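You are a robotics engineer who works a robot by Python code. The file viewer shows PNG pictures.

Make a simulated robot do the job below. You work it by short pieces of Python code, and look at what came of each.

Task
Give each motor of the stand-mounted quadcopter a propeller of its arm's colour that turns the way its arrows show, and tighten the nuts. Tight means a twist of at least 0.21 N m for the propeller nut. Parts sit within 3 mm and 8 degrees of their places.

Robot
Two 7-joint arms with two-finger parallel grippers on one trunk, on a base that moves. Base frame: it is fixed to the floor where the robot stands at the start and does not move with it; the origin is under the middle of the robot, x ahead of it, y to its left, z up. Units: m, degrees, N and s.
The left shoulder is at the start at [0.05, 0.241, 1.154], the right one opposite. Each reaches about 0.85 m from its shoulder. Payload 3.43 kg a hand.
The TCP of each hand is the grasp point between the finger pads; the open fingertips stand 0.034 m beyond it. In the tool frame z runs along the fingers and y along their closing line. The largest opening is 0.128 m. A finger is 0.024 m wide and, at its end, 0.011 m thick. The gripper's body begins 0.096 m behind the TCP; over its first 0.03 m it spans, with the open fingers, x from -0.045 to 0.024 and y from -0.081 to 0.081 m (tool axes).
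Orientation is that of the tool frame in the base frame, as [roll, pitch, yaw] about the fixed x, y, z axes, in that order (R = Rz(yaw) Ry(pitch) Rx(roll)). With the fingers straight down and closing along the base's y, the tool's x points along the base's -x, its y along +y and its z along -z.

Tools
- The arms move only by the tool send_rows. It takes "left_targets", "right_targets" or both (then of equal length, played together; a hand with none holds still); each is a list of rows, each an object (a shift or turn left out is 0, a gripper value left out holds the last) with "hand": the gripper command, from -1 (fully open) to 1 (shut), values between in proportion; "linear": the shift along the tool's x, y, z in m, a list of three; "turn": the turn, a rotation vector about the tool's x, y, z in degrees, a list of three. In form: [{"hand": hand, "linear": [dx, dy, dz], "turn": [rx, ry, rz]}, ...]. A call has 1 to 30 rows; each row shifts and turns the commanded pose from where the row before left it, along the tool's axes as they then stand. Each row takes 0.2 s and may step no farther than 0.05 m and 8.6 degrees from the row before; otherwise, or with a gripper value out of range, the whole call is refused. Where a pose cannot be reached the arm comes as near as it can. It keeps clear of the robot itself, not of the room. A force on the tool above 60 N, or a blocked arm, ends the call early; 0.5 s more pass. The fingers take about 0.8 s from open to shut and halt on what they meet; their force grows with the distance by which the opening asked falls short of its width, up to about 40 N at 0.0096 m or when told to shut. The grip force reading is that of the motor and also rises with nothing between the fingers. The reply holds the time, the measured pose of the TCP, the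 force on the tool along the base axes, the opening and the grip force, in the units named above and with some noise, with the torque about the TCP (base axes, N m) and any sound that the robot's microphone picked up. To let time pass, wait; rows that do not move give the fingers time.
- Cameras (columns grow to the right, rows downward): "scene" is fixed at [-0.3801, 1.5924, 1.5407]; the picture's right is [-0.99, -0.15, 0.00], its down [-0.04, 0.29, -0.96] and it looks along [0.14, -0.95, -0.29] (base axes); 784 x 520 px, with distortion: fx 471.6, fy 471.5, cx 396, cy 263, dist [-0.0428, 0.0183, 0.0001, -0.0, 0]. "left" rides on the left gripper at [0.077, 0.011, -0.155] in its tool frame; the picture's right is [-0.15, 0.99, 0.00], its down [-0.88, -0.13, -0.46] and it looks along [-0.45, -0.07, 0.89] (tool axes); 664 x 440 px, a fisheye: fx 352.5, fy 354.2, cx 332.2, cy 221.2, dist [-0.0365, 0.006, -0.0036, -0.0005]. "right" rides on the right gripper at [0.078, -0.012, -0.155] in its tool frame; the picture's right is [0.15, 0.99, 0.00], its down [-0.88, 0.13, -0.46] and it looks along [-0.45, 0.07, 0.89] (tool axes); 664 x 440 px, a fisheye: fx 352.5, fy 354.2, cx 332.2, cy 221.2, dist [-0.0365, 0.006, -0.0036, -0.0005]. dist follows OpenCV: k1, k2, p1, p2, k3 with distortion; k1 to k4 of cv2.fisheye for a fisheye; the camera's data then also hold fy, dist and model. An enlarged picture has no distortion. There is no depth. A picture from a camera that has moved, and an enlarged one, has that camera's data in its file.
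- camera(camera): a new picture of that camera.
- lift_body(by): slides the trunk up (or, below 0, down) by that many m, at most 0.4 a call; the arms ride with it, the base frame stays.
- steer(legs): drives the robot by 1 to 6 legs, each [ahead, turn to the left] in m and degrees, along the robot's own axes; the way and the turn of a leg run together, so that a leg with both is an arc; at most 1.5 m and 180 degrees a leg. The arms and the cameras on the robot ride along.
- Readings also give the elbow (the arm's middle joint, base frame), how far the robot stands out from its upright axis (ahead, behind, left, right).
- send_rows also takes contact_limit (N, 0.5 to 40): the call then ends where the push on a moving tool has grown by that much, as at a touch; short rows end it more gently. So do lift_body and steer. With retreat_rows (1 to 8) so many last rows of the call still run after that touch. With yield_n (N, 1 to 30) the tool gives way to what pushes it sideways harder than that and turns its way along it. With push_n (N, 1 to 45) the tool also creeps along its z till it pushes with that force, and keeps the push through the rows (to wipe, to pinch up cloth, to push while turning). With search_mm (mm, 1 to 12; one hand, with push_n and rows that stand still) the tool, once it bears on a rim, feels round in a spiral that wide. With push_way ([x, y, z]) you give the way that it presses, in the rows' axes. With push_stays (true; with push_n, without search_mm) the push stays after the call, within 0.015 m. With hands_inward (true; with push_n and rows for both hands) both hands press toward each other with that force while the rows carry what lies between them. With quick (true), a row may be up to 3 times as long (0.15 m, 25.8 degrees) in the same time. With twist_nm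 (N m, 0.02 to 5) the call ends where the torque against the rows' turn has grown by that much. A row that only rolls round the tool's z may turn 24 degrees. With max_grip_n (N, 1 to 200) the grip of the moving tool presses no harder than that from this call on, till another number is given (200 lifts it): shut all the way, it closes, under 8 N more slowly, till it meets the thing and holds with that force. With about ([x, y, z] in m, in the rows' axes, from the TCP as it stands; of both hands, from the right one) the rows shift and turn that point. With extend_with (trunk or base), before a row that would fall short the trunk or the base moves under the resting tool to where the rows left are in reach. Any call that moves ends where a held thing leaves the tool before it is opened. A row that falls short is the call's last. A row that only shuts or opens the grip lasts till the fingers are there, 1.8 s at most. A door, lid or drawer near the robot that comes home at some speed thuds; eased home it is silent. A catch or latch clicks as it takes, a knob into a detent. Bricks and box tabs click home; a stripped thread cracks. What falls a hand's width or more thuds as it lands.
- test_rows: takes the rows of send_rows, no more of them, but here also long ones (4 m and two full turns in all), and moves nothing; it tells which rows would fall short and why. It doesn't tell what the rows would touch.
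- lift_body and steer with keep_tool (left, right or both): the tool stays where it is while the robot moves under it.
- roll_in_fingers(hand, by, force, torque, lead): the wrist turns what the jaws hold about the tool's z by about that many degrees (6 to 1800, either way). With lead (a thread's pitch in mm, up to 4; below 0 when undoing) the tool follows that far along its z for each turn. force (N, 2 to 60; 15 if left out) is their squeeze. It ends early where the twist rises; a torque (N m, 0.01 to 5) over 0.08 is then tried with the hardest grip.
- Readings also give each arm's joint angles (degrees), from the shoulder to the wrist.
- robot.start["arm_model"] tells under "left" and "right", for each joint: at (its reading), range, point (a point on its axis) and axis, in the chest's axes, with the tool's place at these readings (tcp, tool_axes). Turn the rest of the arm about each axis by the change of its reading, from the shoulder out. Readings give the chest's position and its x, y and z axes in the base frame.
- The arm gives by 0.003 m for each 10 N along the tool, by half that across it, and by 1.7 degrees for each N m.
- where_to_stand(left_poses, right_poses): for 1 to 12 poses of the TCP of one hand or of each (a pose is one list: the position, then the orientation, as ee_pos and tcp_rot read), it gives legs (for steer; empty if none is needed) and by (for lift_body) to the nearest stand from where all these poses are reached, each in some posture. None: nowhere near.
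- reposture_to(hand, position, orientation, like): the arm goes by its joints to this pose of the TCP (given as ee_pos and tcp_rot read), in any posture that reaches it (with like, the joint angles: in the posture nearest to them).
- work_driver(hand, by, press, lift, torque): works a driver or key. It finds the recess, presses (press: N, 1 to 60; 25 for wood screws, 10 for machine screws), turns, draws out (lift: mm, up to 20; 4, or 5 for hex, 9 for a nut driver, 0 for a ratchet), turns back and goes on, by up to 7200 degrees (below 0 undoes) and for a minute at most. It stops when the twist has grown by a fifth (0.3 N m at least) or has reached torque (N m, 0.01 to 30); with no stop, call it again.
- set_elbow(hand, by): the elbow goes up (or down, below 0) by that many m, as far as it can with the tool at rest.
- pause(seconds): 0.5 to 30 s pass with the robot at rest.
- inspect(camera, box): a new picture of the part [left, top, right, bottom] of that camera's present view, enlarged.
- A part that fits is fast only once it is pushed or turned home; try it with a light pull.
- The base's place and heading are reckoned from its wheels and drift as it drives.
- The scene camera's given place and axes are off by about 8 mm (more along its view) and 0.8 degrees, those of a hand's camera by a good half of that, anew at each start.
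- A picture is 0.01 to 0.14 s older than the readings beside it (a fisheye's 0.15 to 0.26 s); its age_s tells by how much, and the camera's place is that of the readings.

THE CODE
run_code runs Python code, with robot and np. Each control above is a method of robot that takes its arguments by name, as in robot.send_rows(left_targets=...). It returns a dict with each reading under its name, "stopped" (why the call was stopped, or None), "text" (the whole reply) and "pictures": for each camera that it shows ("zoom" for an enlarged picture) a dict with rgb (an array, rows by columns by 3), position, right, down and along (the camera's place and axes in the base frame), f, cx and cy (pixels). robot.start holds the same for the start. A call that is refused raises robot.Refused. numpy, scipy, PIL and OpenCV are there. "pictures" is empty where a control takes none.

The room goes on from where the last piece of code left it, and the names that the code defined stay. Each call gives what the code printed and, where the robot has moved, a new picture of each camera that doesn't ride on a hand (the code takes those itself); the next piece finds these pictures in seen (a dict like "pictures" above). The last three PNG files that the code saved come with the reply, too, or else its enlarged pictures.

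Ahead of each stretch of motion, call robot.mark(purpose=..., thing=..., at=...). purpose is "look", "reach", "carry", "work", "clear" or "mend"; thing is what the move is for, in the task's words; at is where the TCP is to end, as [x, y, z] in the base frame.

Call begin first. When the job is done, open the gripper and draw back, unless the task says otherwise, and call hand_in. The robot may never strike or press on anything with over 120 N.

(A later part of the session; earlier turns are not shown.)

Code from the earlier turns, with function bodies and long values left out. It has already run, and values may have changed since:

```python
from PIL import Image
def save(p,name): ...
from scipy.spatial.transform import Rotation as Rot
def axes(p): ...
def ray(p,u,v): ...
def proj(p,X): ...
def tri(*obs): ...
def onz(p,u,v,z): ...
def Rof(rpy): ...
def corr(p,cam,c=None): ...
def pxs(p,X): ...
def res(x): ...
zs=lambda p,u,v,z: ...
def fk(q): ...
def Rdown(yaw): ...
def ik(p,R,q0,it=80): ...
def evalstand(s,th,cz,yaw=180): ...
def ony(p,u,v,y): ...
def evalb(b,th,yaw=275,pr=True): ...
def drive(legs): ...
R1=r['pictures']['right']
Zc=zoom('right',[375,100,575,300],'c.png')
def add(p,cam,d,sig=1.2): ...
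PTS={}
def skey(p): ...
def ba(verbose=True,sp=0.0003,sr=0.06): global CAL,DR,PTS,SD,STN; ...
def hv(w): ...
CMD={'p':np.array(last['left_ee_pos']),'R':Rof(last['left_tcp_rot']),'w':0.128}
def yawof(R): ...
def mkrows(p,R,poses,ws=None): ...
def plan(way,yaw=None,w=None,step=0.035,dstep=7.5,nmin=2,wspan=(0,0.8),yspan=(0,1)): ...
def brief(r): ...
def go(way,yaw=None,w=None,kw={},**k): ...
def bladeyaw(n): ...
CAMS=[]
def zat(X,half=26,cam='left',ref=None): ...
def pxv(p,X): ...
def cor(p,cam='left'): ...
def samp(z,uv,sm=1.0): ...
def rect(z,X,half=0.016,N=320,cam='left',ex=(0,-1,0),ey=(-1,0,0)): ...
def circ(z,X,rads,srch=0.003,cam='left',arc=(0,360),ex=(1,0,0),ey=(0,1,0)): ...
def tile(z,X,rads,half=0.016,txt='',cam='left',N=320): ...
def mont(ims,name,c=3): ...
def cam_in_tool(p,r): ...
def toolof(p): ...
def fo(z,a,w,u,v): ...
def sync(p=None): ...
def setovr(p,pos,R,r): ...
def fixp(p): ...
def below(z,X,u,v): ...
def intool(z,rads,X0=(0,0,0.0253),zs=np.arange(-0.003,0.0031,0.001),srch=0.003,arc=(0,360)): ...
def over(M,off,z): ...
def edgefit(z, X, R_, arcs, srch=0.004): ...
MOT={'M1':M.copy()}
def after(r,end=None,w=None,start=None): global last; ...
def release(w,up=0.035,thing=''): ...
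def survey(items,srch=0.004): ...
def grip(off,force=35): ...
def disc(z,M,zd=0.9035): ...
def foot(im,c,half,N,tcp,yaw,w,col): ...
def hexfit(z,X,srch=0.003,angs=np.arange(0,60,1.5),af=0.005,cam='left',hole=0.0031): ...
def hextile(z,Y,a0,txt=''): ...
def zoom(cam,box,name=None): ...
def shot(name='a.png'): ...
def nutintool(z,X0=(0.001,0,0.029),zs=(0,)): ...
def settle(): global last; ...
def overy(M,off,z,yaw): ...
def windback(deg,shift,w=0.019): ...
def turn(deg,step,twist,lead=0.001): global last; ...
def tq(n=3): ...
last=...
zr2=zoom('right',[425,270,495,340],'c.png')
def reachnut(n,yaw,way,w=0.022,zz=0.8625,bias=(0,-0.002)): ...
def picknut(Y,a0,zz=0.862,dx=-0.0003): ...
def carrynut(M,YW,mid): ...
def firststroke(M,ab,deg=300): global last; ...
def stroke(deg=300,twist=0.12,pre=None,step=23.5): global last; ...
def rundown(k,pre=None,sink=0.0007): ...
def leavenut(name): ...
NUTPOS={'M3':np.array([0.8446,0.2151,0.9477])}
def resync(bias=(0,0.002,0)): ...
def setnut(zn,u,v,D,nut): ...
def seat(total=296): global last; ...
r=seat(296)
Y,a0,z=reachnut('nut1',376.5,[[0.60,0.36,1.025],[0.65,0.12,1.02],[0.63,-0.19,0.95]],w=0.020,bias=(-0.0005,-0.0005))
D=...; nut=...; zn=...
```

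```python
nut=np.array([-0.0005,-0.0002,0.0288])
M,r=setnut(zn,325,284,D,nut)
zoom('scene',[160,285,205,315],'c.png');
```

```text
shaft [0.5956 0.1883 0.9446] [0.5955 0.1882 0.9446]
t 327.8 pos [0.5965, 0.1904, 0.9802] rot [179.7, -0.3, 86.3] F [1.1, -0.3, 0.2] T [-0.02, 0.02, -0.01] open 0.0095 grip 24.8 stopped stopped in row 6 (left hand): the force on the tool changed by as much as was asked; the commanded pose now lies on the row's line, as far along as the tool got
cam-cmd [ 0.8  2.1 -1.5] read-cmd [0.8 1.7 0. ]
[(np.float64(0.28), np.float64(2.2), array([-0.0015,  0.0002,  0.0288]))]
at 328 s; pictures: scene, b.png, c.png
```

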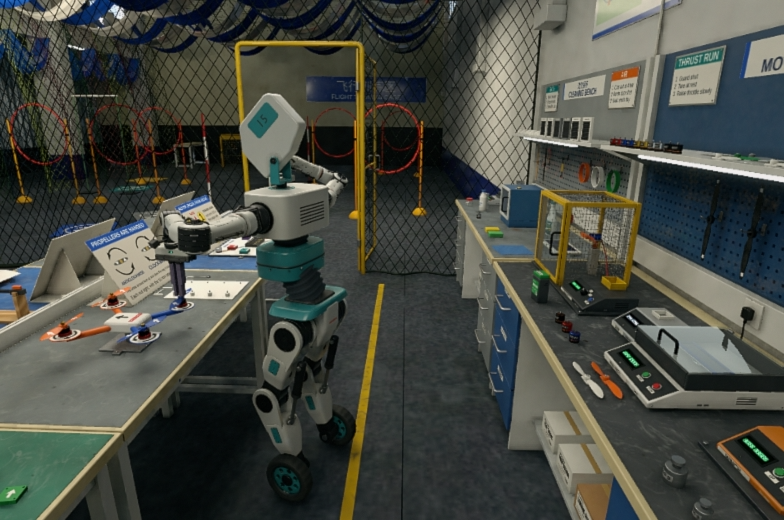

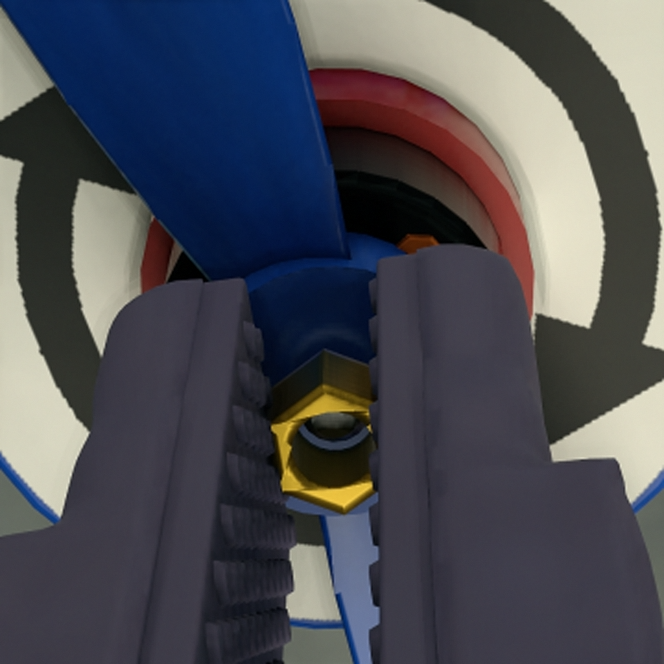

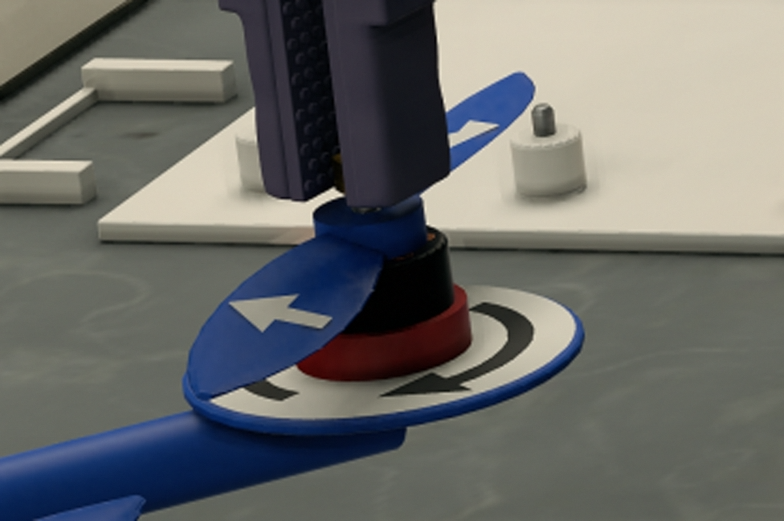

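```python
t=robot.test_rows(left_targets=[{'turn':[0,0,15.0]}]*20)['text']; print(t)
if 'every row' in t:
    r=firststroke(M,[-0.0011,0.0002,0.033]); print(last['left_joint angles'])
    zoom('scene',[160,285,205,315],'c.png');
```

```text
every row is in reach
t 332.3 pos [0.5951, 0.1896, 0.9788] rot [179.9, 0.3, 146.0] F [1.2, -1.9, 2.1] T [-0.05, 0.0, 0.02] open 0.0095 grip 25.4 stopped None
t 336.4 pos [0.596, 0.1899, 0.9807] rot [179.9, -0.3, 86.8] F [-0.7, -0.3, -0.1] T [-0.04, 0.01, -0.02] open 0.0173 grip 0.1 stopped None
cam-cmd [0.6 4.  1.4] read-cmd [0.4 2.3 2.3]
[0.5959 0.1876 0.9788] (array([0.5959, 0.186 , 0.0399]), array([0.5959, 0.186 ]), 105) [(np.float64(0.395), np.float64(-1.0), array([-0.0017,  0.0003,  0.0295]))]
[65.1, 108.4, -65.5, 141.3, -84.8, 84.5, 135.6]
at 337 s; pictures: scene, b.png, c.png
```

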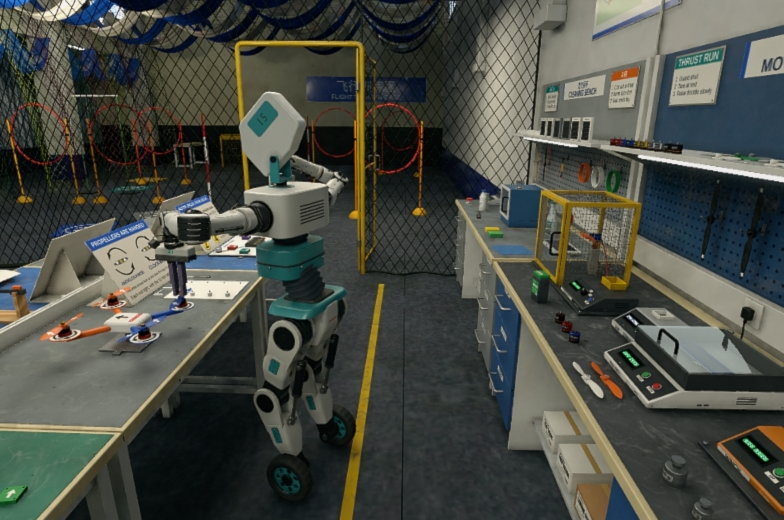

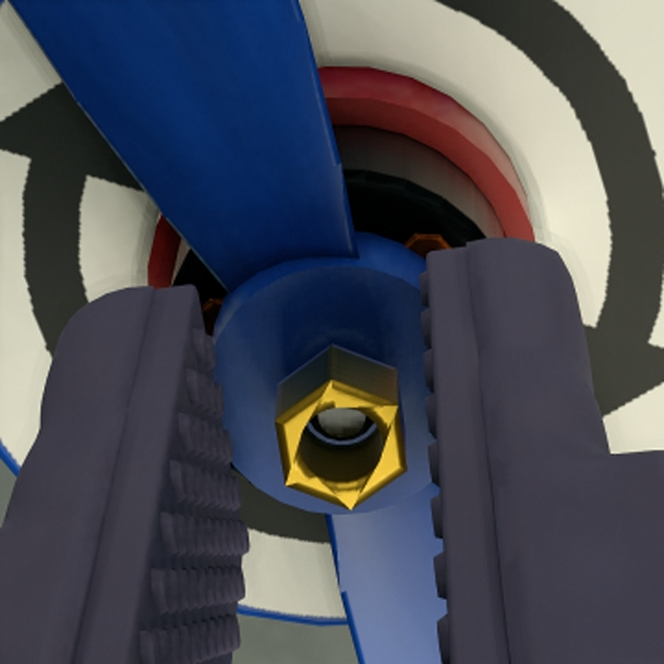

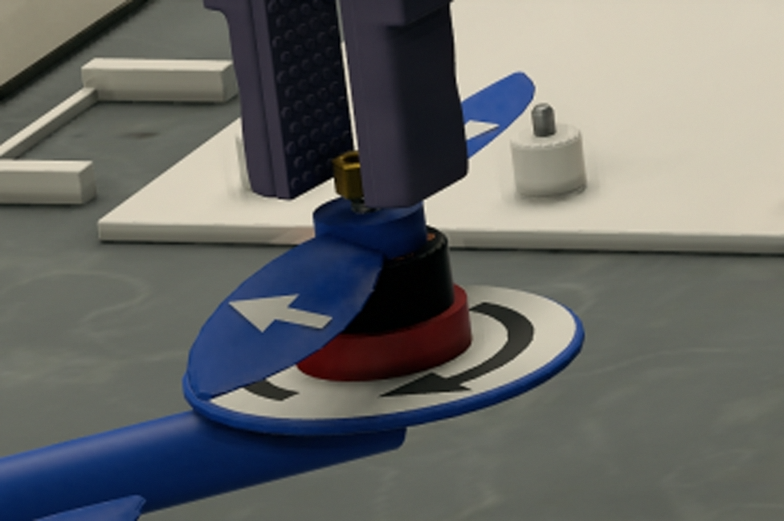

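```python
CMD['p'][2]=0.9806
r=rundown(4,pre=[-0.0015,0.0004,-0.0002]); print(last['left_joint angles'])
settle(); p=shot(None); z=zoom('left',[255,90,405,240]); zn=zoom('left',[293,150,363,220],'b.png')
print(CMD['p'],disc(z,M),nutintool(zn,X0=(0,0,0.0295))[0])
zoom('scene',[160,285,205,315],'c.png');
```

```text
t 341.3 pos [0.5976, 0.1887, 0.9798] rot [179.8, 0.1, 146.4] F [2.0, -0.6, 0.6] T [0.01, -0.02, -0.02] open 0.009 grip 39.8 stopped None
t 346.0 pos [0.5972, 0.1879, 0.9798] rot [179.8, -0.5, 86.2] F [-0.4, 0.5, 0.5] T [-0.02, 0.03, 0.02] open 0.0169 grip 0.0 stopped None
t 350.3 pos [0.597, 0.1888, 0.9796] rot [179.8, 0.1, 146.3] F [-0.5, -0.1, -3.5] T [-0.03, -0.04, -0.03] open 0.0089 grip 40.2 stopped None
t 355.0 pos [0.5969, 0.1885, 0.9791] rot [180.0, -0.1, 86.3] F [0.5, -0.3, -0.1] T [-0.01, -0.01, 0.0] open 0.017 grip 0.0 stopped None
t 358.5 pos [0.5973, 0.1887, 0.9784] rot [179.8, 0.4, 146.0] F [2.1, 0.7, -0.4] T [0.03, -0.09, -0.03] open 0.0089 grip 39.4 stopped None
t 362.7 pos [0.5969, 0.1882, 0.9788] rot [179.8, -0.3, 86.3] F [-0.1, -0.3, -0.5] T [0.03, 0.0, 0.0] open 0.0174 grip 0.1 stopped None
t 366.1 pos [0.5964, 0.1885, 0.978] rot [179.5, 0.1, 146.3] F [0.1, 2.8, -0.3] T [0.08, -0.05, -0.03] open 0.0089 grip 40.0 stopped None
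t 370.4 pos [0.5957, 0.1873, 0.9767] rot [179.8, -0.3, 86.6] F [0.3, -1.2, 0.6] T [0.0, 0.01, -0.01] open 0.0171 grip 0.1 stopped None
[66.8, 107.5, -67.8, 141.6, -86.1, 84.8, 136.7]
cam-cmd [-0.1  2.2 -0.5] read-cmd [-0.6  1.1 -1.3]
[0.5962 0.1861 0.978 ] (array([0.5961, 0.1864, 0.0402]), array([0.5963, 0.1865]), 107) [(np.float64(0.413), np.float64(0.6), array([0.0011, 0.0002, 0.0295]))]
at 371 s; pictures: scene, b.png, c.png
```

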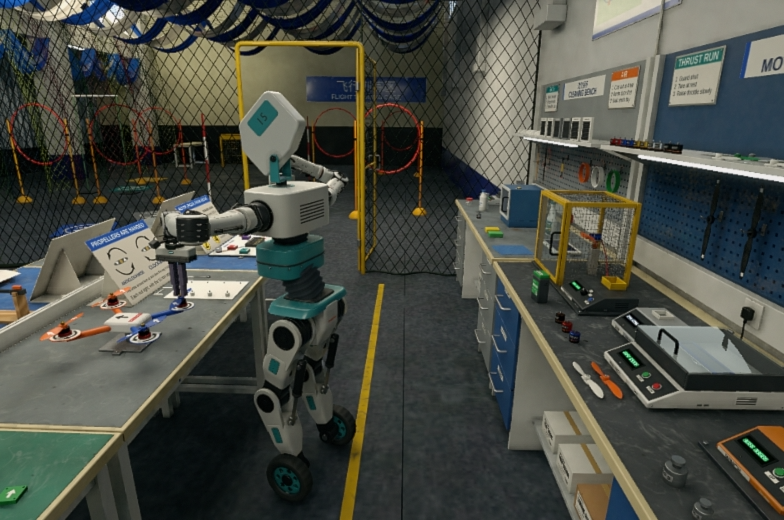

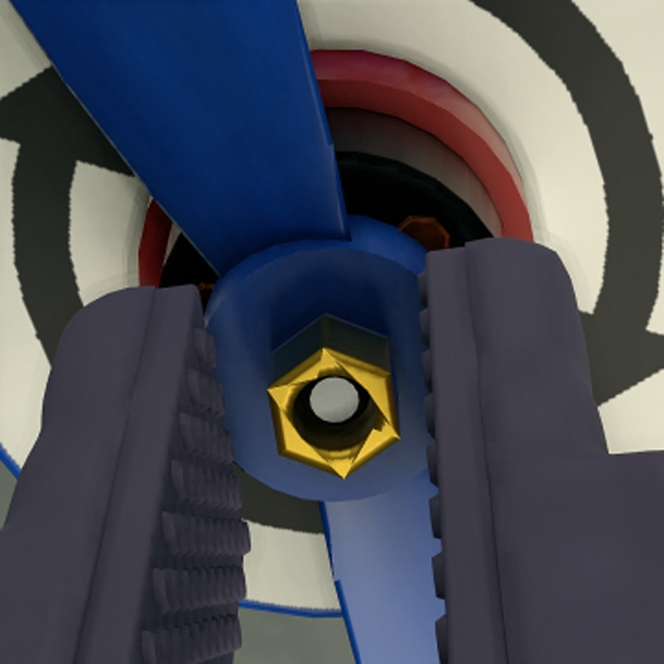

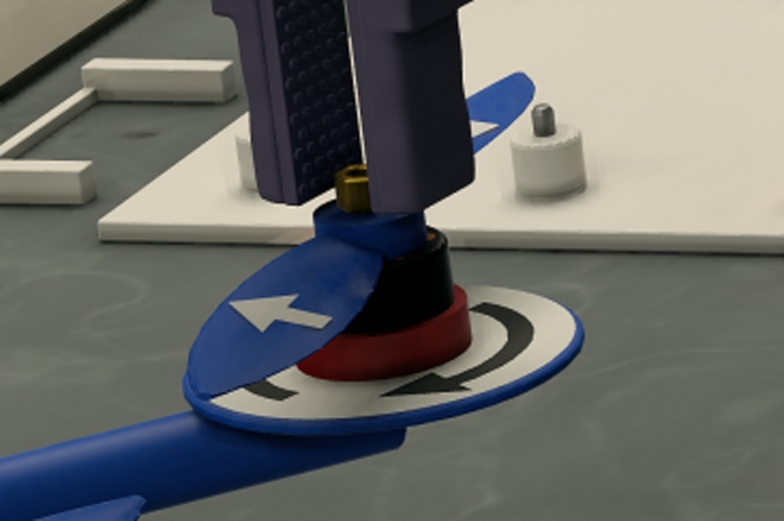

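```python
def seat(total=296,pre=None):
    global last
    y0=yawof(CMD['R']); st=[23.5]*11; rest=total-sum(st); st+=[rest*f for f in (0.35,0.25,0.17,0.13,0.10)]
    first={'hand':1.0}
    rows=[first]
    if pre is not None: rows=[{'linear':pre},first]; CMD['p']=CMD['p']+CMD['R']@np.array(pre)
    r=robot.send_rows(left_targets=rows+[{'turn':[0,0,s]} for s in st],twist_nm=0.4,max_grip_n=200); last=r; brief(r); CMD['w']=0
    CMD['R']=Rdown(r['left_tcp_rot'][2] if r['stopped'] else y0-total); return r
r=seat(296,[0.0008,0,0]); print(r['left_joint angles'][6])
p=shot(None); zn=zoom('left',[293,150,363,220],'b.png')
if r['left_wrist_torque'][2]>0.07:
    CMD['p'][2]=0.9772; leavenut('M1'); save(CAMS[-1][0],'a.png')
```

```text
t 375.9 pos [0.596, 0.1891, 0.9765] rot [179.9, 0.0, 150.6] F [0.0, -0.4, -2.4] T [-0.06, 0.04, 0.16] open 0.009 grip 40.2 stopped None
-159.6
cam-cmd [ 0.2  2.3 -1.7] read-cmd [-0.2  2.2 -1.5]
t 378.0 pos [0.5965, 0.188, 1.007] rot [179.8, 0.0, 150.1] F [-0.3, -0.2, -0.1] T [0.0, 0.01, -0.02] open 0.0199 grip 0.0 stopped None
cam-cmd [-1.1  2.6 -1. ] read-cmd [ 0.3  1.  -0.2]
M1 nut 0.4175652473294907 7.5 [0.5965 0.1867 0.9477] (array([0.5969, 0.1861, 0.0401]), array([0.5968, 0.1861]), 116)
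at 379 s; pictures: scene, b.png, c.png, a.png
```

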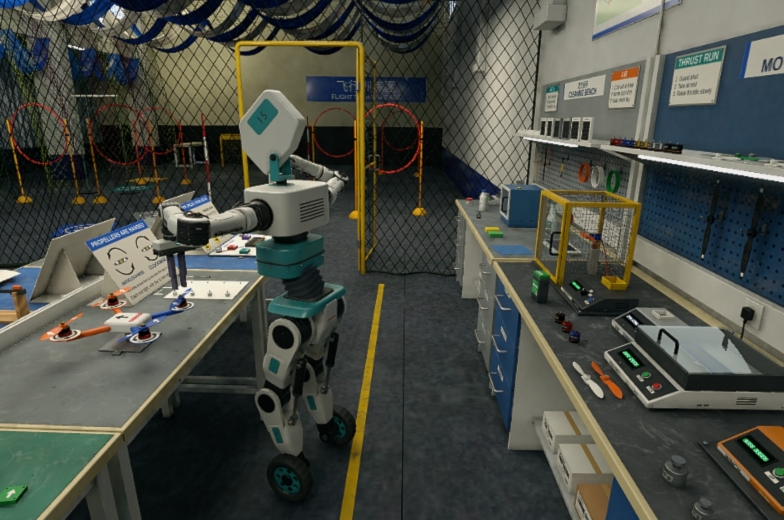

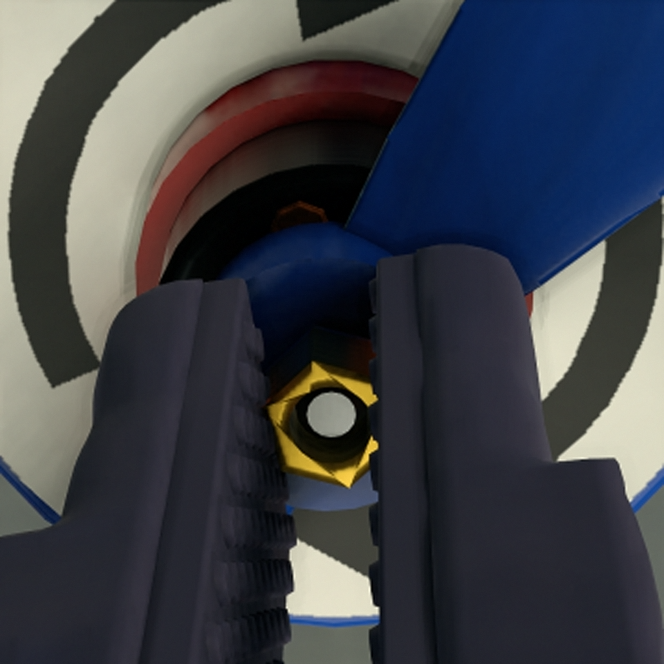

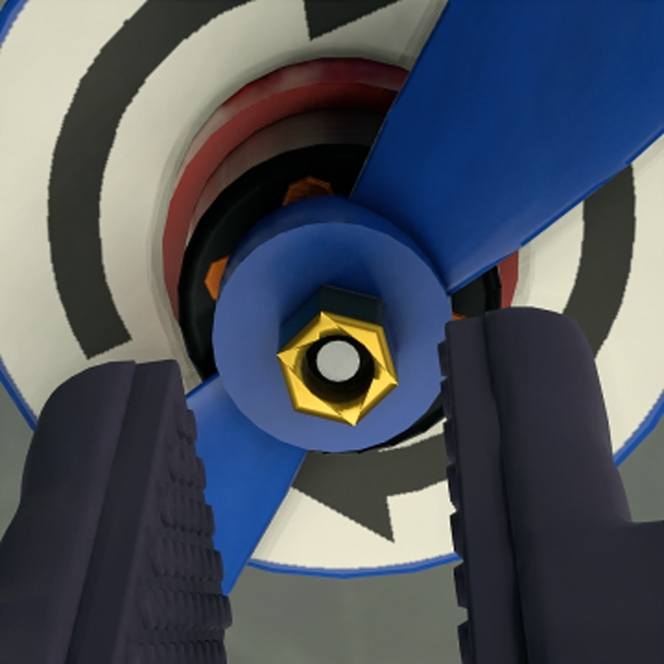

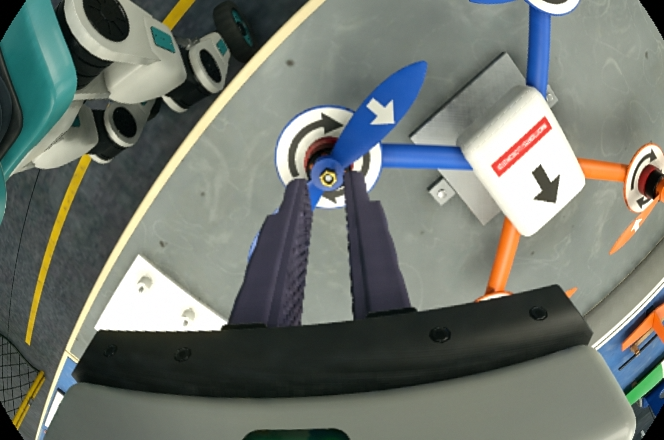

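```python
idx=[i for i,c in enumerate(CAMS) if abs(c[2]['clock']-70.6)<0.05][0]; Pn=CAMS[idx][0]
im=np.asarray(Pn['rgb'])[0:130,340:540]; Image.fromarray(im).resize((1000,650),Image.BICUBIC).save('a.png')
ring,e=tri((cor(Pn),497.5,93.5),(cor(zr2,'right'),279,210)); print('ring',ring,e, onz(cor(Pn),497.5,93.5,0.825))
zsp=zoom('scene',[176,270,216,296],'b.png')
print('open end',onz(cor(Zc,'right'),26,630,0.823),'ring by R1',onz(cor(R1,'right'),370.5,264,0.825))
Sc=corr(seen['scene'],'scene')
z=zoom('scene',[200,230,380,420],'c.png')
p=CAMS[-1][0]
print('table edge',[onz(cor(p),u,v,0.818) for u,v in ((240,75),(150,188),(100,275))])
print('edge near tray',[onz(cor(CAMS[-8][0]),u,v,0.818) for u,v in ((100,260),(550,275))])
```

```text
ring [ 0.7981 -0.346   0.8246] [0.0008 0.0008] [ 0.7986 -0.3466  0.825 ]
open end [ 0.9125 -0.3255  0.823 ] ring by R1 [ 0.7979 -0.3461  0.825 ]
table edge [array([0.4932, 0.1561, 0.818 ]), array([ 0.5098, -0.0115,  0.818 ]), array([ 0.5332, -0.1955,  0.818 ])]
edge near tray [array([ 0.5257, -0.0854,  0.818 ]), array([ 0.5681, -0.4764,  0.818 ])]
at 379 s; pictures: a.png, b.png, c.png
```

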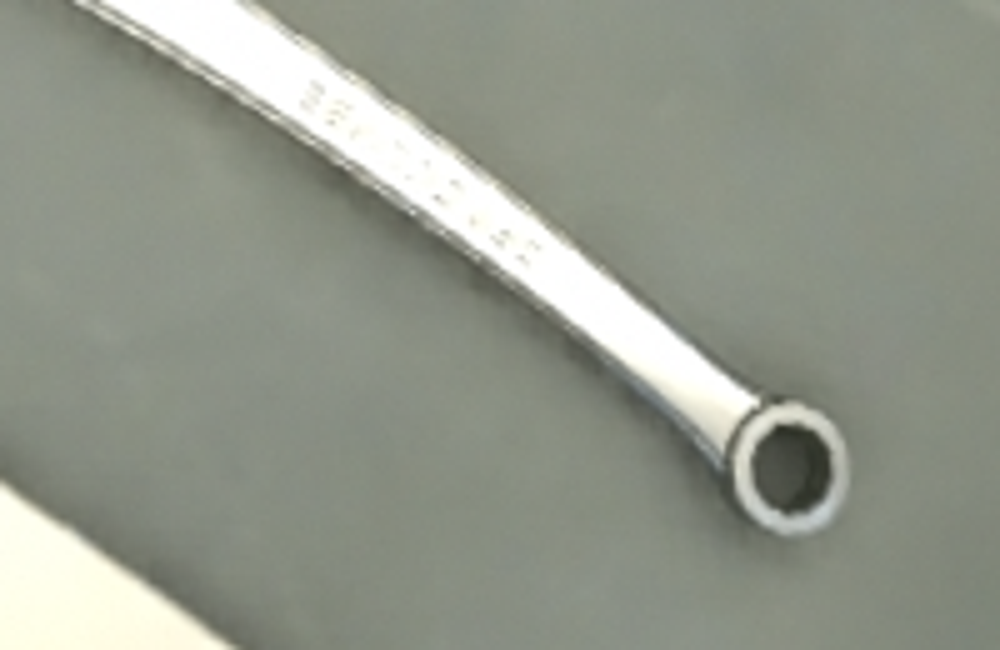

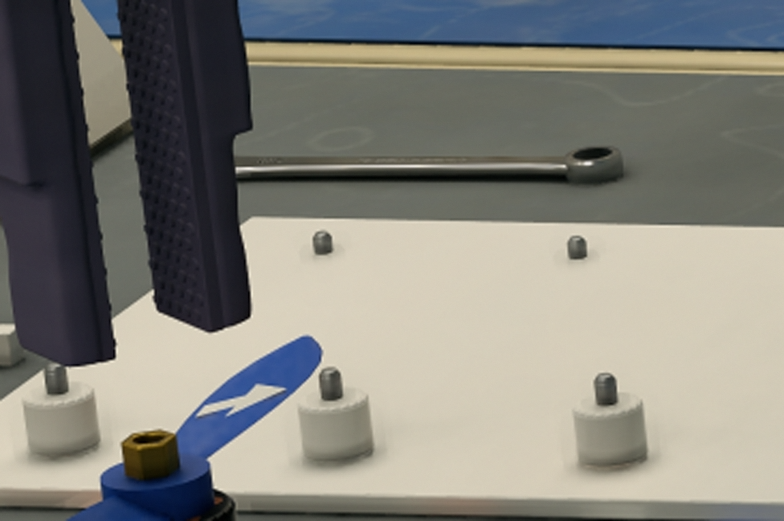

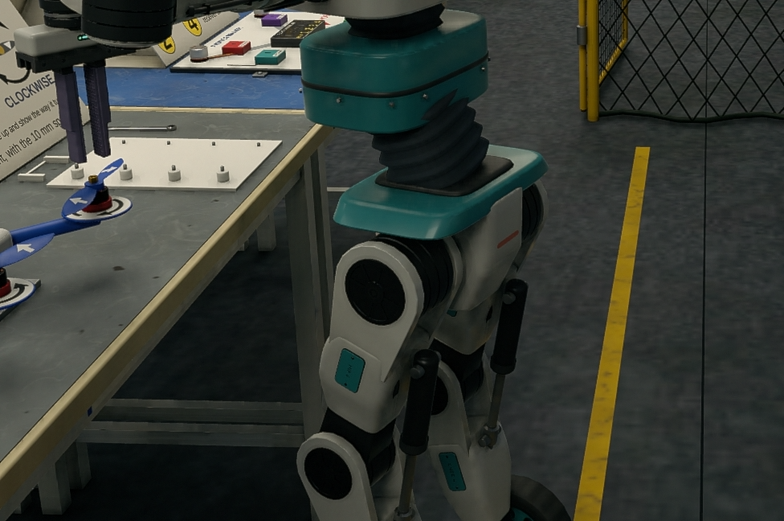

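```python
zc=corr(z,'scene')
X,e=tri((zc,336,213),(cor(p),77,82)); print('hip corner',X,e)
X,e=tri((zc,349,371),(cor(p),164,40)); print('thigh plate',X,e)
X,e=tri((zc,327,472),(cor(p),208,65)); print('knee',X,e)
b0=np.array([0.2649,-0.1257,1.2027]); d=drive([[0.045,-5]]); Rb0=Rot.from_euler('z',-14.8,degrees=True).as_matrix()
b=b0+Rb0@[d[0],d[1],0]; Rb=Rot.from_euler('z',-19.8,degrees=True).as_matrix(); print(b,b+Rb@[0.05,0.241,0])
Lv=0.047
for n,c,zz,yaws in (('sp',ring,0.854,(191,)),('sp up',ring,0.92,(191,)),('M1',NUTPOS['M1'],0.976,(205,170)),('M1u',NUTPOS['M1'],1.02,(205,170)),('M3',NUTPOS['M3'],0.976,(200,165,380,345)),('M4',NUTPOS['M4'],0.976,(390,355)),('M2',NUTPOS['M2'],0.976,(380,335))):
    for y in yaws:
        t=np.r_[c[:2]-Lv*Rdown(y)[:2,0],zz]; q,e=ik(Rb.T@(t-b),Rb.T@Rdown(y),[80,60,-80,90,-90,90,y-330]); print(n,y,t,np.round(q),round(e,4))
```

```text
hip corner [0.3539 0.0158 0.8367] [0.0026 0.0026]
thigh plate [0.3305 0.0528 0.6132] [0.0023 0.0023]
knee [0.3839 0.0288 0.4268] [0.0061 0.0061]
[ 0.3079 -0.1391  1.2027] [0.4365 0.0707 1.2027]
sp 191 [ 0.8442 -0.337   0.854 ] [  79.   -5.  -93.   39.  -95.   80. -104.] 0.0
sp up 191 [ 0.8442 -0.337   0.92  ] [  87.   -3.  -95.   45.  -89.   85. -101.] 0.0
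M1 205 [0.6391 0.2066 0.976 ] [  66.  124.  -73.  141.  -84.   78. -117.] 0.0
M1 170 [0.6428 0.1786 0.976 ] [  66.  119.  -71.  143.  -85.   80. -145.] 0.0
M1u 205 [0.6391 0.2066 1.02  ] [  65.  126.  -62.  139.  -75.   84. -119.] 0.0
M1u 170 [0.6428 0.1786 1.02  ] [  68.  119.  -61.  142.  -76.   88. -146.] 0.0
M3 200 [0.8888 0.2312 0.976 ] [  87.   81.  -85.   84.  -91.   92. -137.] 0.0
M3 165 [0.89   0.2029 0.976 ] [  89.   78.  -87.   86.  -90.   92. -167.] 0.0
M3 380 [0.8004 0.199  0.976 ] [ 74.  93. -73. 109. -89.  91.  56.] 0.0
M3 345 [0.7992 0.2273 0.976 ] [ 71.  96. -71. 107. -88.  90.  16.] 0.0
M4 390 [0.7748 0.4404 0.976 ] [ 61. 107. -70.  77. -80.  83.  21.] 0.0
M4 355 [0.7686 0.468  0.976 ] [ 60. 107. -71.  72. -79.  83. -19.] 0.0
M2 380 [0.5219 0.4191 0.976 ] [ 63. 147. -92. 116. -73.  67.  -1.] 0.0478
M2 335 [0.5235 0.455  0.976 ] [ 62. 147. -93. 107. -71.  67. -52.] 0.0206
at 379 s; pictures: none, as the robot has not moved
```

```python
for leg in ([0.045,-5],[0.062,0]):
    d=drive([leg]); b=b0+Rb0@[d[0],d[1],0]; Rb=Rot.from_euler('z',-14.8+leg[1],degrees=True).as_matrix(); print(leg,b+Rb@[0.05,0.241,0])
    for n,c,zz,yaws in (('sp',ring,0.854,(191,)),('M1',NUTPOS['M1'],0.976,(220,190)),('M3',NUTPOS['M3'],0.976,(220,190)),('M4',NUTPOS['M4'],0.976,(250,235,220)),('M4u',NUTPOS['M4'],1.01,(245,)),('M2',NUTPOS['M2'],0.976,(240,225,210))):
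        for y in yaws:
            t=np.r_[c[:2]-Lv*Rdown(y)[:2,0],zz]; q,e=ik(Rb.T@(t-b),Rb.T@Rdown(y),[80,60,-80,90,-90,90,y-330]); print(' ',n,y,t,np.round(q),round(e,4))
```

```text
[0.045, -5] [0.4365 0.0707 1.2027]
  sp 191 [ 0.8442 -0.337   0.854 ] [  79.   -5.  -93.   39.  -95.   80. -104.] 0.0
  M1 220 [0.6325 0.2169 0.976 ] [  66.  127.  -74.  140.  -84.   77. -105.] 0.0
  M1 190 [0.6428 0.1949 0.976 ] [  66.  121.  -71.  141.  -84.   79. -129.] 0.0
  M3 220 [0.8806 0.2453 0.976 ] [  85.   83.  -83.   85.  -91.   92. -118.] 0.0
  M3 190 [0.8909 0.2233 0.976 ] [  88.   80.  -86.   84.  -91.   92. -146.] 0.0
  M4 250 [0.8315 0.5081 0.976 ] [  81.   86.  -77.   38.  -94.   92. -138.] 0.0
  M4 235 [0.8424 0.5024 0.976 ] [  85.   84.  -80.   36.  -94.   92. -153.] 0.0
  M4 220 [0.8515 0.4941 0.976 ] [  86.   83.  -82.   36.  -94.   92. -167.] 0.0
  M4u 245 [0.8353 0.5065 1.01  ] [  92.   85.  -79.   36. -101.   98. -144.] 0.0
  M2 240 [0.5896 0.4759 0.976 ] [  73.  137.  -88.   97.  -78.   79. -141.] 0.0
  M2 225 [0.5993 0.4684 0.976 ] [  75.  136.  -88.   98.  -81.   81. -154.] 0.0
  M2 210 [0.6068 0.4587 0.976 ] [  78.  135.  -87.  100.  -83.   83. -166.] 0.0
[0.062, 0] [0.4347 0.0787 1.2027]
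  sp 191 [ 0.8442 -0.337   0.854 ] [  78.  -13.  -93.   34.  -96.   80. -106.] 0.0
  M1 220 [0.6325 0.2169 0.976 ] [  64.  121.  -70.  141.  -84.   78. -103.] 0.0
  M1 190 [0.6428 0.1949 0.976 ] [  64.  115.  -68.  142.  -85.   81. -127.] 0.0
  M3 220 [0.8806 0.2453 0.976 ] [  89.   77.  -88.   85.  -90.   92. -117.] 0.0
  M3 190 [0.8909 0.2233 0.976 ] [  91.   74.  -90.   84.  -90.   91. -145.] 0.0
  M4 250 [0.8315 0.5081 0.976 ] [  86.   82.  -82.   42.  -93.   92. -136.] 0.0
  M4 235 [0.8424 0.5024 0.976 ] [  88.   80.  -84.   39.  -93.   92. -151.] 0.0
  M4 220 [0.8515 0.4941 0.976 ] [  89.   79.  -86.   39.  -93.   92. -165.] 0.0
  M4u 245 [0.8353 0.5065 1.01  ] [  96.   81.  -86.   40.  -97.   97. -142.] 0.0
  M2 240 [0.5896 0.4759 0.976 ] [  71.  133.  -86.   99.  -79.   79. -139.] 0.0
  M2 225 [0.5993 0.4684 0.976 ] [  74.  131.  -85.  100.  -81.   81. -152.] 0.0
  M2 210 [0.6068 0.4587 0.976 ] [  77.  131.  -85.  101.  -83.   83. -164.] 0.0
at 379 s; pictures: none, as the robot has not moved
```

```python
u_=np.array([0.9125-0.7982,-0.3255+0.3462,0]); u_/=np.linalg.norm(u_); ring=np.array([0.7982,-0.3462,0.825]); ysp=np.degrees(np.arctan2(u_[1],u_[0]))+180
G=ring+Lv*u_
robot.mark(purpose='reach',thing='10 mm spanner',at=[float(G[0]),float(G[1]),0.854])
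r=robot.steer(legs=[[0.052,-3]]); last=r; brief(r); print(r['robot x, y, heading'],r['chest position']); settle()
resync(); p=shot('c.png')
z=zat(np.r_[NUTPOS['M1'][:2],0.92],70); D=disc(z,NUTPOS['M1']); print('M1 disc',D,NUTPOS['M1'])
way=[[0.70,0.08,1.015],[0.80,-0.2,0.97],[G[0],G[1],0.91],[G[0],G[1],0.88]]
rows,end=plan(way,yaw=ysp,w=0.024,step=0.042,yspan=(0,0.8)); t=robot.test_rows(left_targets=rows)['text']; print(ysp,len(rows),t)
```

```text
t 379.8 pos [0.664, 0.1547, 1.0072] rot [179.8, -0.1, 147.1] F [0.4, -0.1, 1.1] T [0.01, -0.02, -0.02] open 0.0199 grip 0.2 stopped None
[0.3188, -0.1389, -17.9] [0.3164, -0.1407, 1.2079]
resync [0.664  0.1535 1.007 ] 147.04 [0.1181 0.1205]
cam-cmd [ 0.1  2.6 -0.4] read-cmd [-0.1  1.4  0.4]
M1 disc (array([0.5974, 0.185 , 0.0401]), array([0.5974, 0.1851]), 141) [0.5965 0.1867 0.9477]
190.26514046021373 19 every row is in reach
at 380 s; pictures: scene, c.png
```

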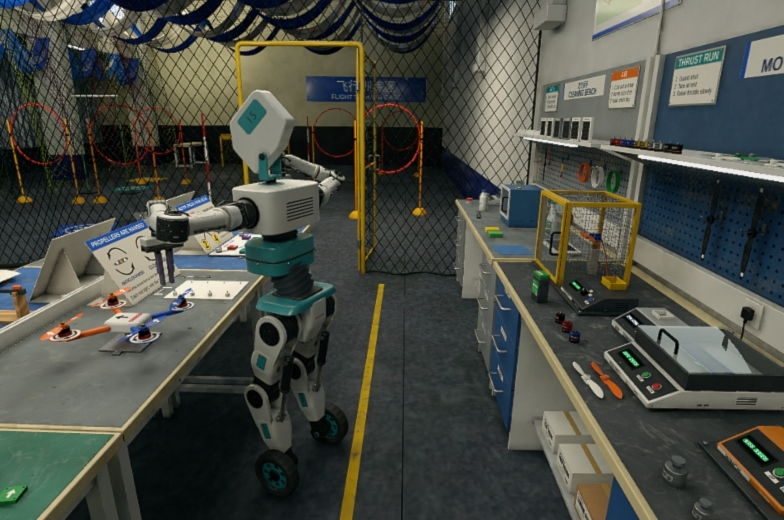

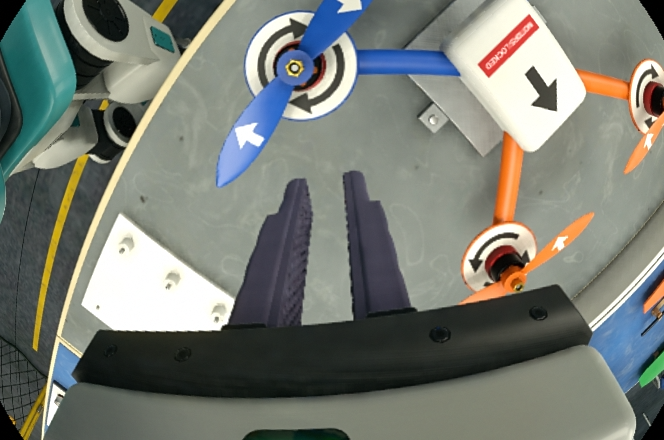

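```python
r=robot.send_rows(left_targets=rows); after(r,end,0.024); settle(); print(last['left_joint angles'])
p=shot(); zr_=zat(ring,26); save(zr_,'b.png'); zw=zoom('left',[230,60,430,330],'c.png')
print(pxv(cor(zr_),ring))
```

```text
t 384.9 pos [0.845, -0.3362, 0.8787] rot [-180.0, 0.0, -169.7] F [0.8, -0.4, 1.2] T [0.01, -0.01, -0.01] open 0.0233 grip 0.1 stopped None
[76.5, -6.3, -81.4, 42.2, -106.3, 86.6, -103.8]
cam-cmd [-0.6  4.3 -1.5] read-cmd [ 0.6  1.5 -1.1]
[334.4168 336.8474]
at 385 s; pictures: scene, a.png, b.png, c.png
```

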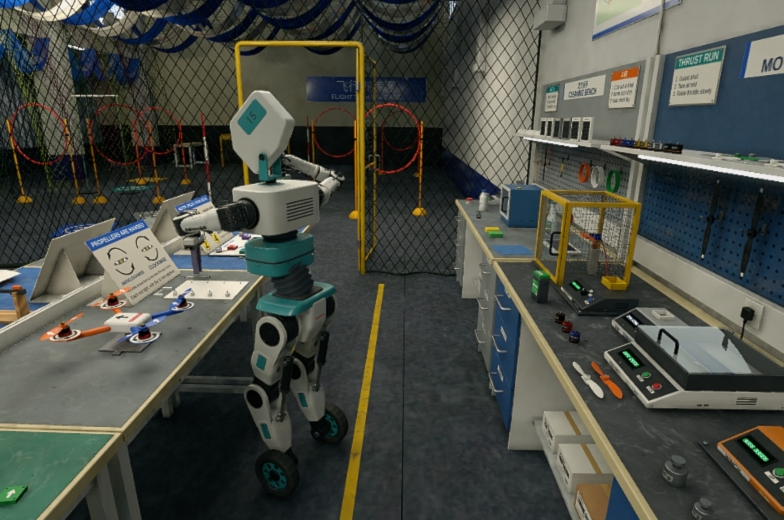

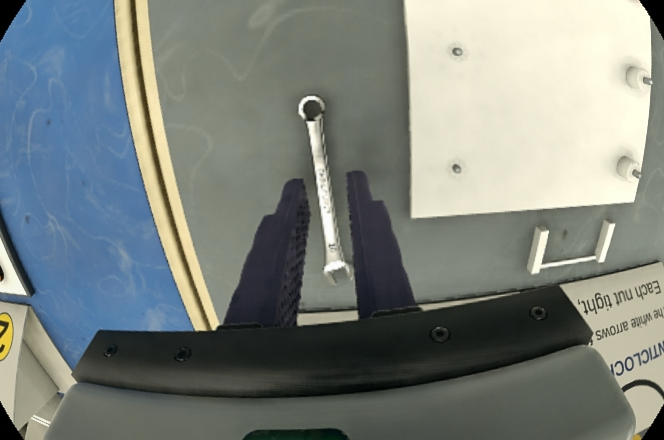

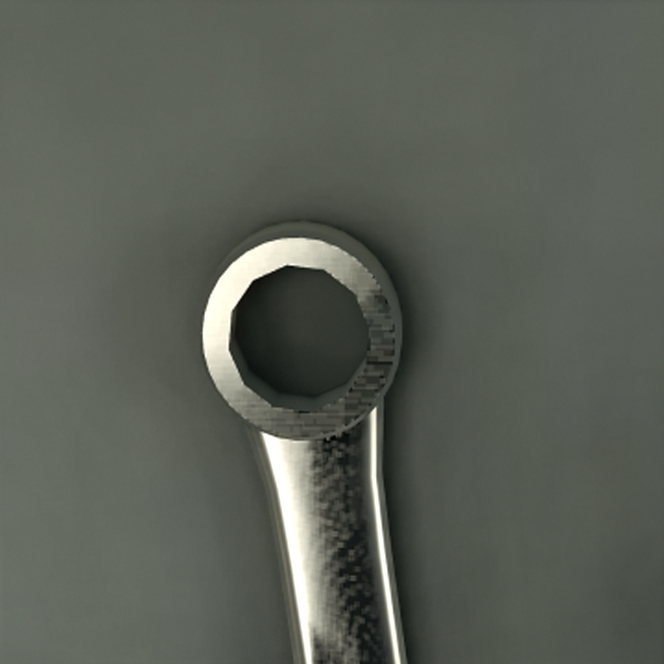

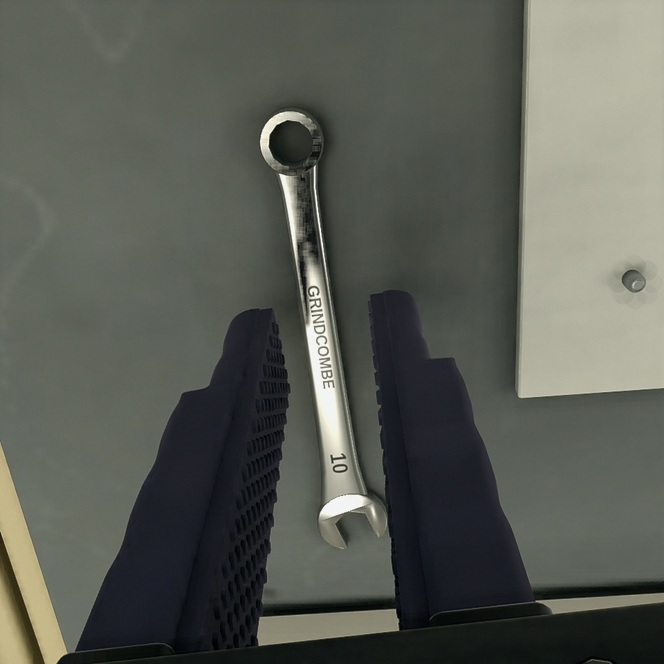

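```python
CMD['p'][2]-=0.0012; p=shot(None); zr_=zat(ring,26); zw=zoom('left',[230,60,430,330])
V=[(289,265),(327,269),(357,291),(371,325),(367,362),(346,394),(311,410),(274,406),(243,383),(229,348),(232,311),(254,279)]
zr0=zr_; print(pxv(cor(zr_),ring))
Pv=np.array([onz(cor(zr_),u,v,0.825) for u,v in V]); c=Pv.mean(0); print('ring',c,np.round(np.linalg.norm(Pv-c,axis=1)*1000,2),np.round(np.degrees(np.arctan2((Pv-c)[:,1],(Pv-c)[:,0]))%30,1))
neck=onz(cor(zw),342.5,480,0.8235); d=neck-c; print('axis',np.degrees(np.arctan2(d[1],d[0])),np.linalg.norm(d))
pt,Rt=toolof(zw)
im=rect(zw,c+0.058*u_-[0,0,0.0015],0.075,900,ex=(0,1,0),ey=(1,0,0)); Image.fromarray(im).save('a.png')
print('board corner',onz(cor(zw),519,397,0.8241),PTS['corner4'],'stud4',onz(cor(zw),637,284,0.830),PTS['stud4'])
zoom('scene',[172,266,212,292],'b.png');
```

```text
cam-cmd [-0.6  4.3 -0.3] read-cmd [0.6 1.5 0.1]
[333.7626 339.3136]
ring [ 0.7981 -0.3489  0.825 ] [5.58 5.71 5.86 5.81 5.7  5.72 5.74 5.83 5.91 5.81 5.76 5.71] [ 9.4  8.3  9.4 11.5 12.4 11.2  9.4  9.1  9.  10.1 11.3 10.3]
axis 9.348614050576533 0.10256442338575043
board corner [ 0.8681 -0.2813  0.8241] [ 0.868  -0.2783  0.8227] stud4 [ 0.8304 -0.2561  0.83  ] [ 0.8298 -0.253   0.828 ]
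at 385 s; pictures: a.png, b.png
```

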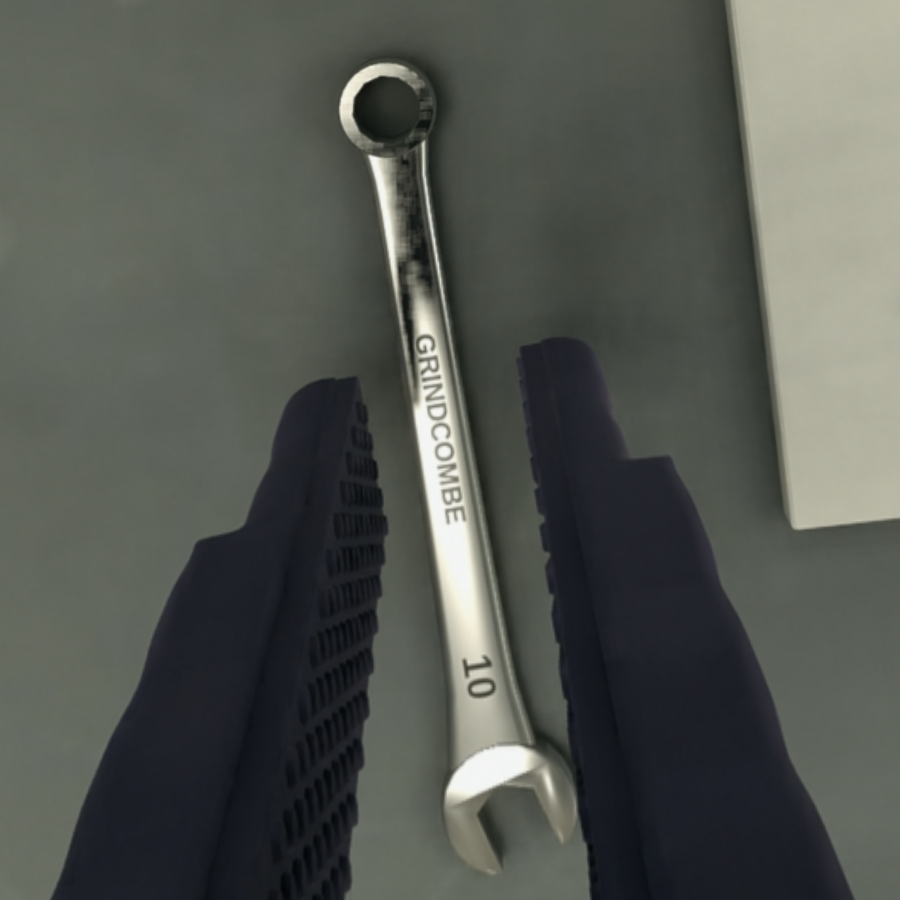

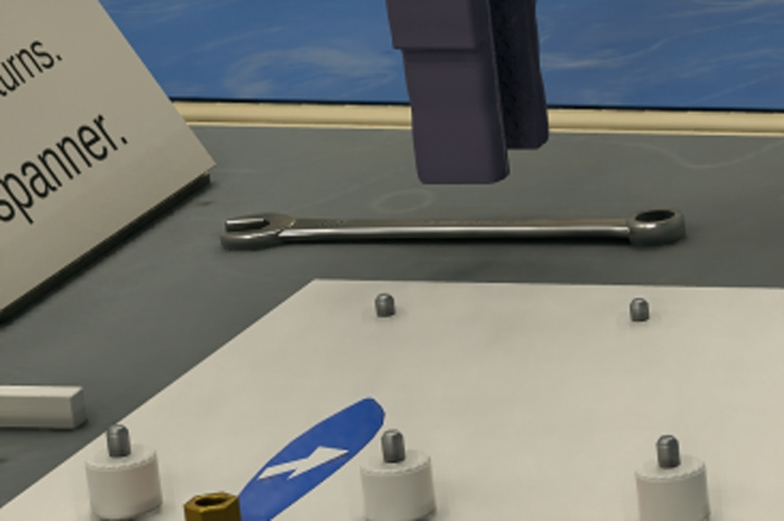

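```python
ring=c.copy(); ysp=189.6; u_=-Rdown(ysp)[:,0]; G=ring+Lv*u_; SP_HOME=(G.copy(),ysp)
r=go([[G[0],G[1],0.863]],yaw=ysp,w=0.018,step=0.012)
r=go([[G[0],G[1],0.851]],step=0.004,kw=dict(contact_limit=3)); settle(); brief(last)
p=shot(None); zw=zoom('left',[260,90,400,260],'a.png')
zoom('scene',[172,266,212,292],'b.png');
```

```text
t 386.4 pos [0.8438, -0.3376, 0.8621] rot [-179.9, -0.1, -170.2] F [0.4, -0.8, 0.0] T [0.0, 0.0, 0.01] open 0.0183 grip 0.1 stopped None
t 387.9 pos [0.8442, -0.339, 0.8546] rot [-179.9, -0.1, -170.2] F [0.5, 0.9, -0.3] T [0.0, 0.0, 0.01] open 0.0183 grip 0.1 stopped stopped in row 4 (left hand): the force on the tool changed by as much as was asked; the commanded pose now lies on the row's line, as far along as the tool got
t 388.4 pos [0.8442, -0.339, 0.8546] rot [-179.9, -0.1, -170.2] F [-0.2, -0.8, 0.3] T [0.01, 0.02, 0.03] open 0.0183 grip 0.1 stopped None
cam-cmd [-0.6  4.1 -1.4] read-cmd [-0.3  2.1  0. ]
at 388 s; pictures: scene, a.png, b.png
```

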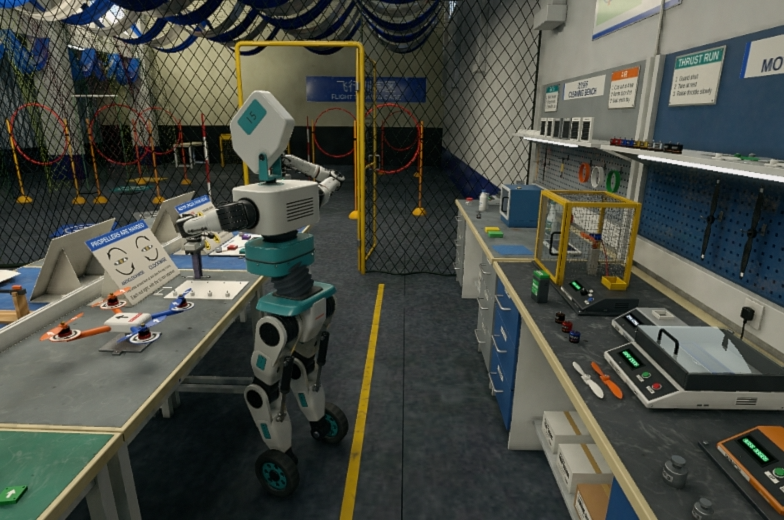

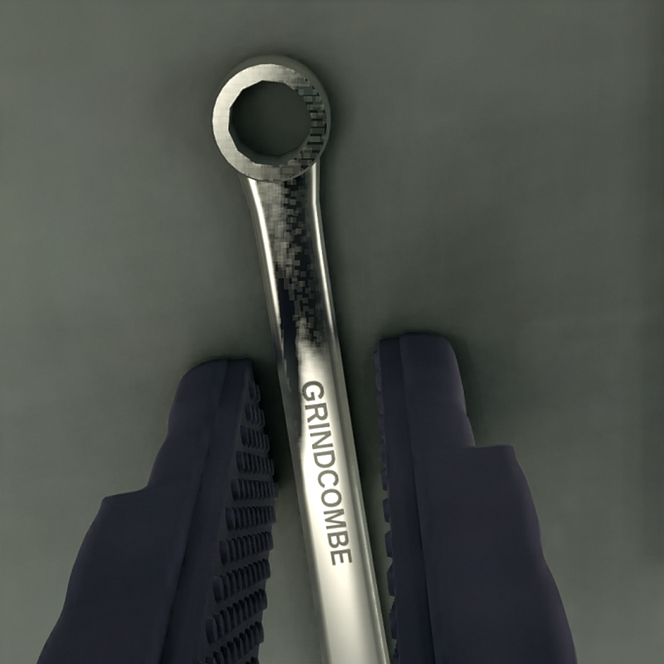

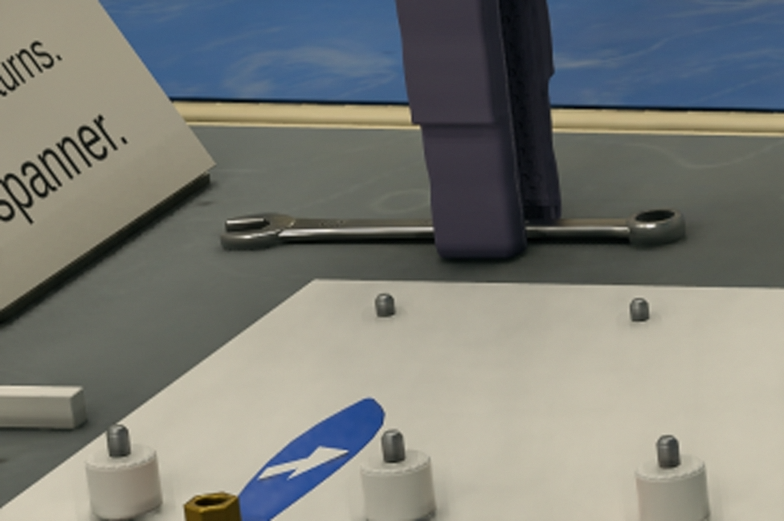

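```python
CMD['p'][2]=0.854
r=robot.send_rows(left_targets=[{'hand':1.0}],max_grip_n=200); after(r,(CMD['p'],CMD['R']),0.0); SP_HOME=(CMD['p'].copy(),ysp)
def ringfit(z,X0=(0.047,0,0.029),srch=0.002):
    pt,Rt=toolof(z); Y,uv,sc=circ(z,pt+Rt@np.array(X0),[0.0057,0.0081],srch=srch,ex=Rt[:,0],ey=Rt[:,1]); return Rt.T@(Y-pt),sc
p=shot(None); zz=zoom('left',[285,85,345,145]); print(ringfit(zz))
rg=ringfit(zz)[0]
def ringover(n,yaw,z,rg): return np.r_[NUTPOS[n][:2]-(Rdown(yaw)@np.r_[rg[:2],0])[:2],z]
NUTPOS['M1'][:2]+=[0.0006,-0.001]
e=ringover('M1',217.5,0.989,rg)
robot.mark(purpose='carry',thing='10 mm spanner',at=[float(e[0]),float(e[1]),0.977])
way=[CMD['p']+[0,0,0.03],[0.81,-0.24,0.96],[0.69,0.10,1.015],e+[0.004,-0.01,0.016],e]
rows,end=plan(way,yaw=217.5,step=0.04,yspan=(0.1,0.9)); t=robot.test_rows(left_targets=rows)['text']; print(len(rows),t)
if 'every row' in t and 0.006<last['left_opening']<0.011:
    r=robot.send_rows(left_targets=rows); after(r,end); settle(); print(last['left_joint angles'])
    p=shot(); zz=zoom('left',[285,85,345,145],'b.png'); print(ringfit(zz)); zd=zoom('left',[235,30,405,200],'c.png'); print(disc(zd,NUTPOS['M1']))
```

```text
t 389.2 pos [0.8442, -0.3389, 0.8547] rot [-179.9, -0.2, -170.2] F [-1.3, 0.1, -0.5] T [-0.01, 0.04, -0.03] open 0.0101 grip 39.8 stopped None
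cam-cmd [-0.6  4.2 -0.7] read-cmd [-0.3  2.2  0.7]
(array([0.0464, 0.    , 0.029 ]), np.float64(0.32540443562025284))
21 every row is in reach
t 393.9 pos [0.6331, 0.2157, 0.9896] rot [-179.9, 0.0, -142.8] F [0.2, -0.1, -0.9] T [-0.03, 0.02, 0.01] open 0.0101 grip 40.0 stopped None
[76.2, 123.7, -75.9, 140.9, -83.2, 85.5, -106.9]
cam-cmd [-0.6  1.4  1.2] read-cmd [-0.9  1.6  0.7]
(array([ 0.0466, -0.0003,  0.029 ]), np.float64(0.3088746131044667))
(array([0.5989, 0.1865, 0.0398]), array([0.5991, 0.1865]), 128)
at 394 s; pictures: scene, a.png, b.png, c.png
```

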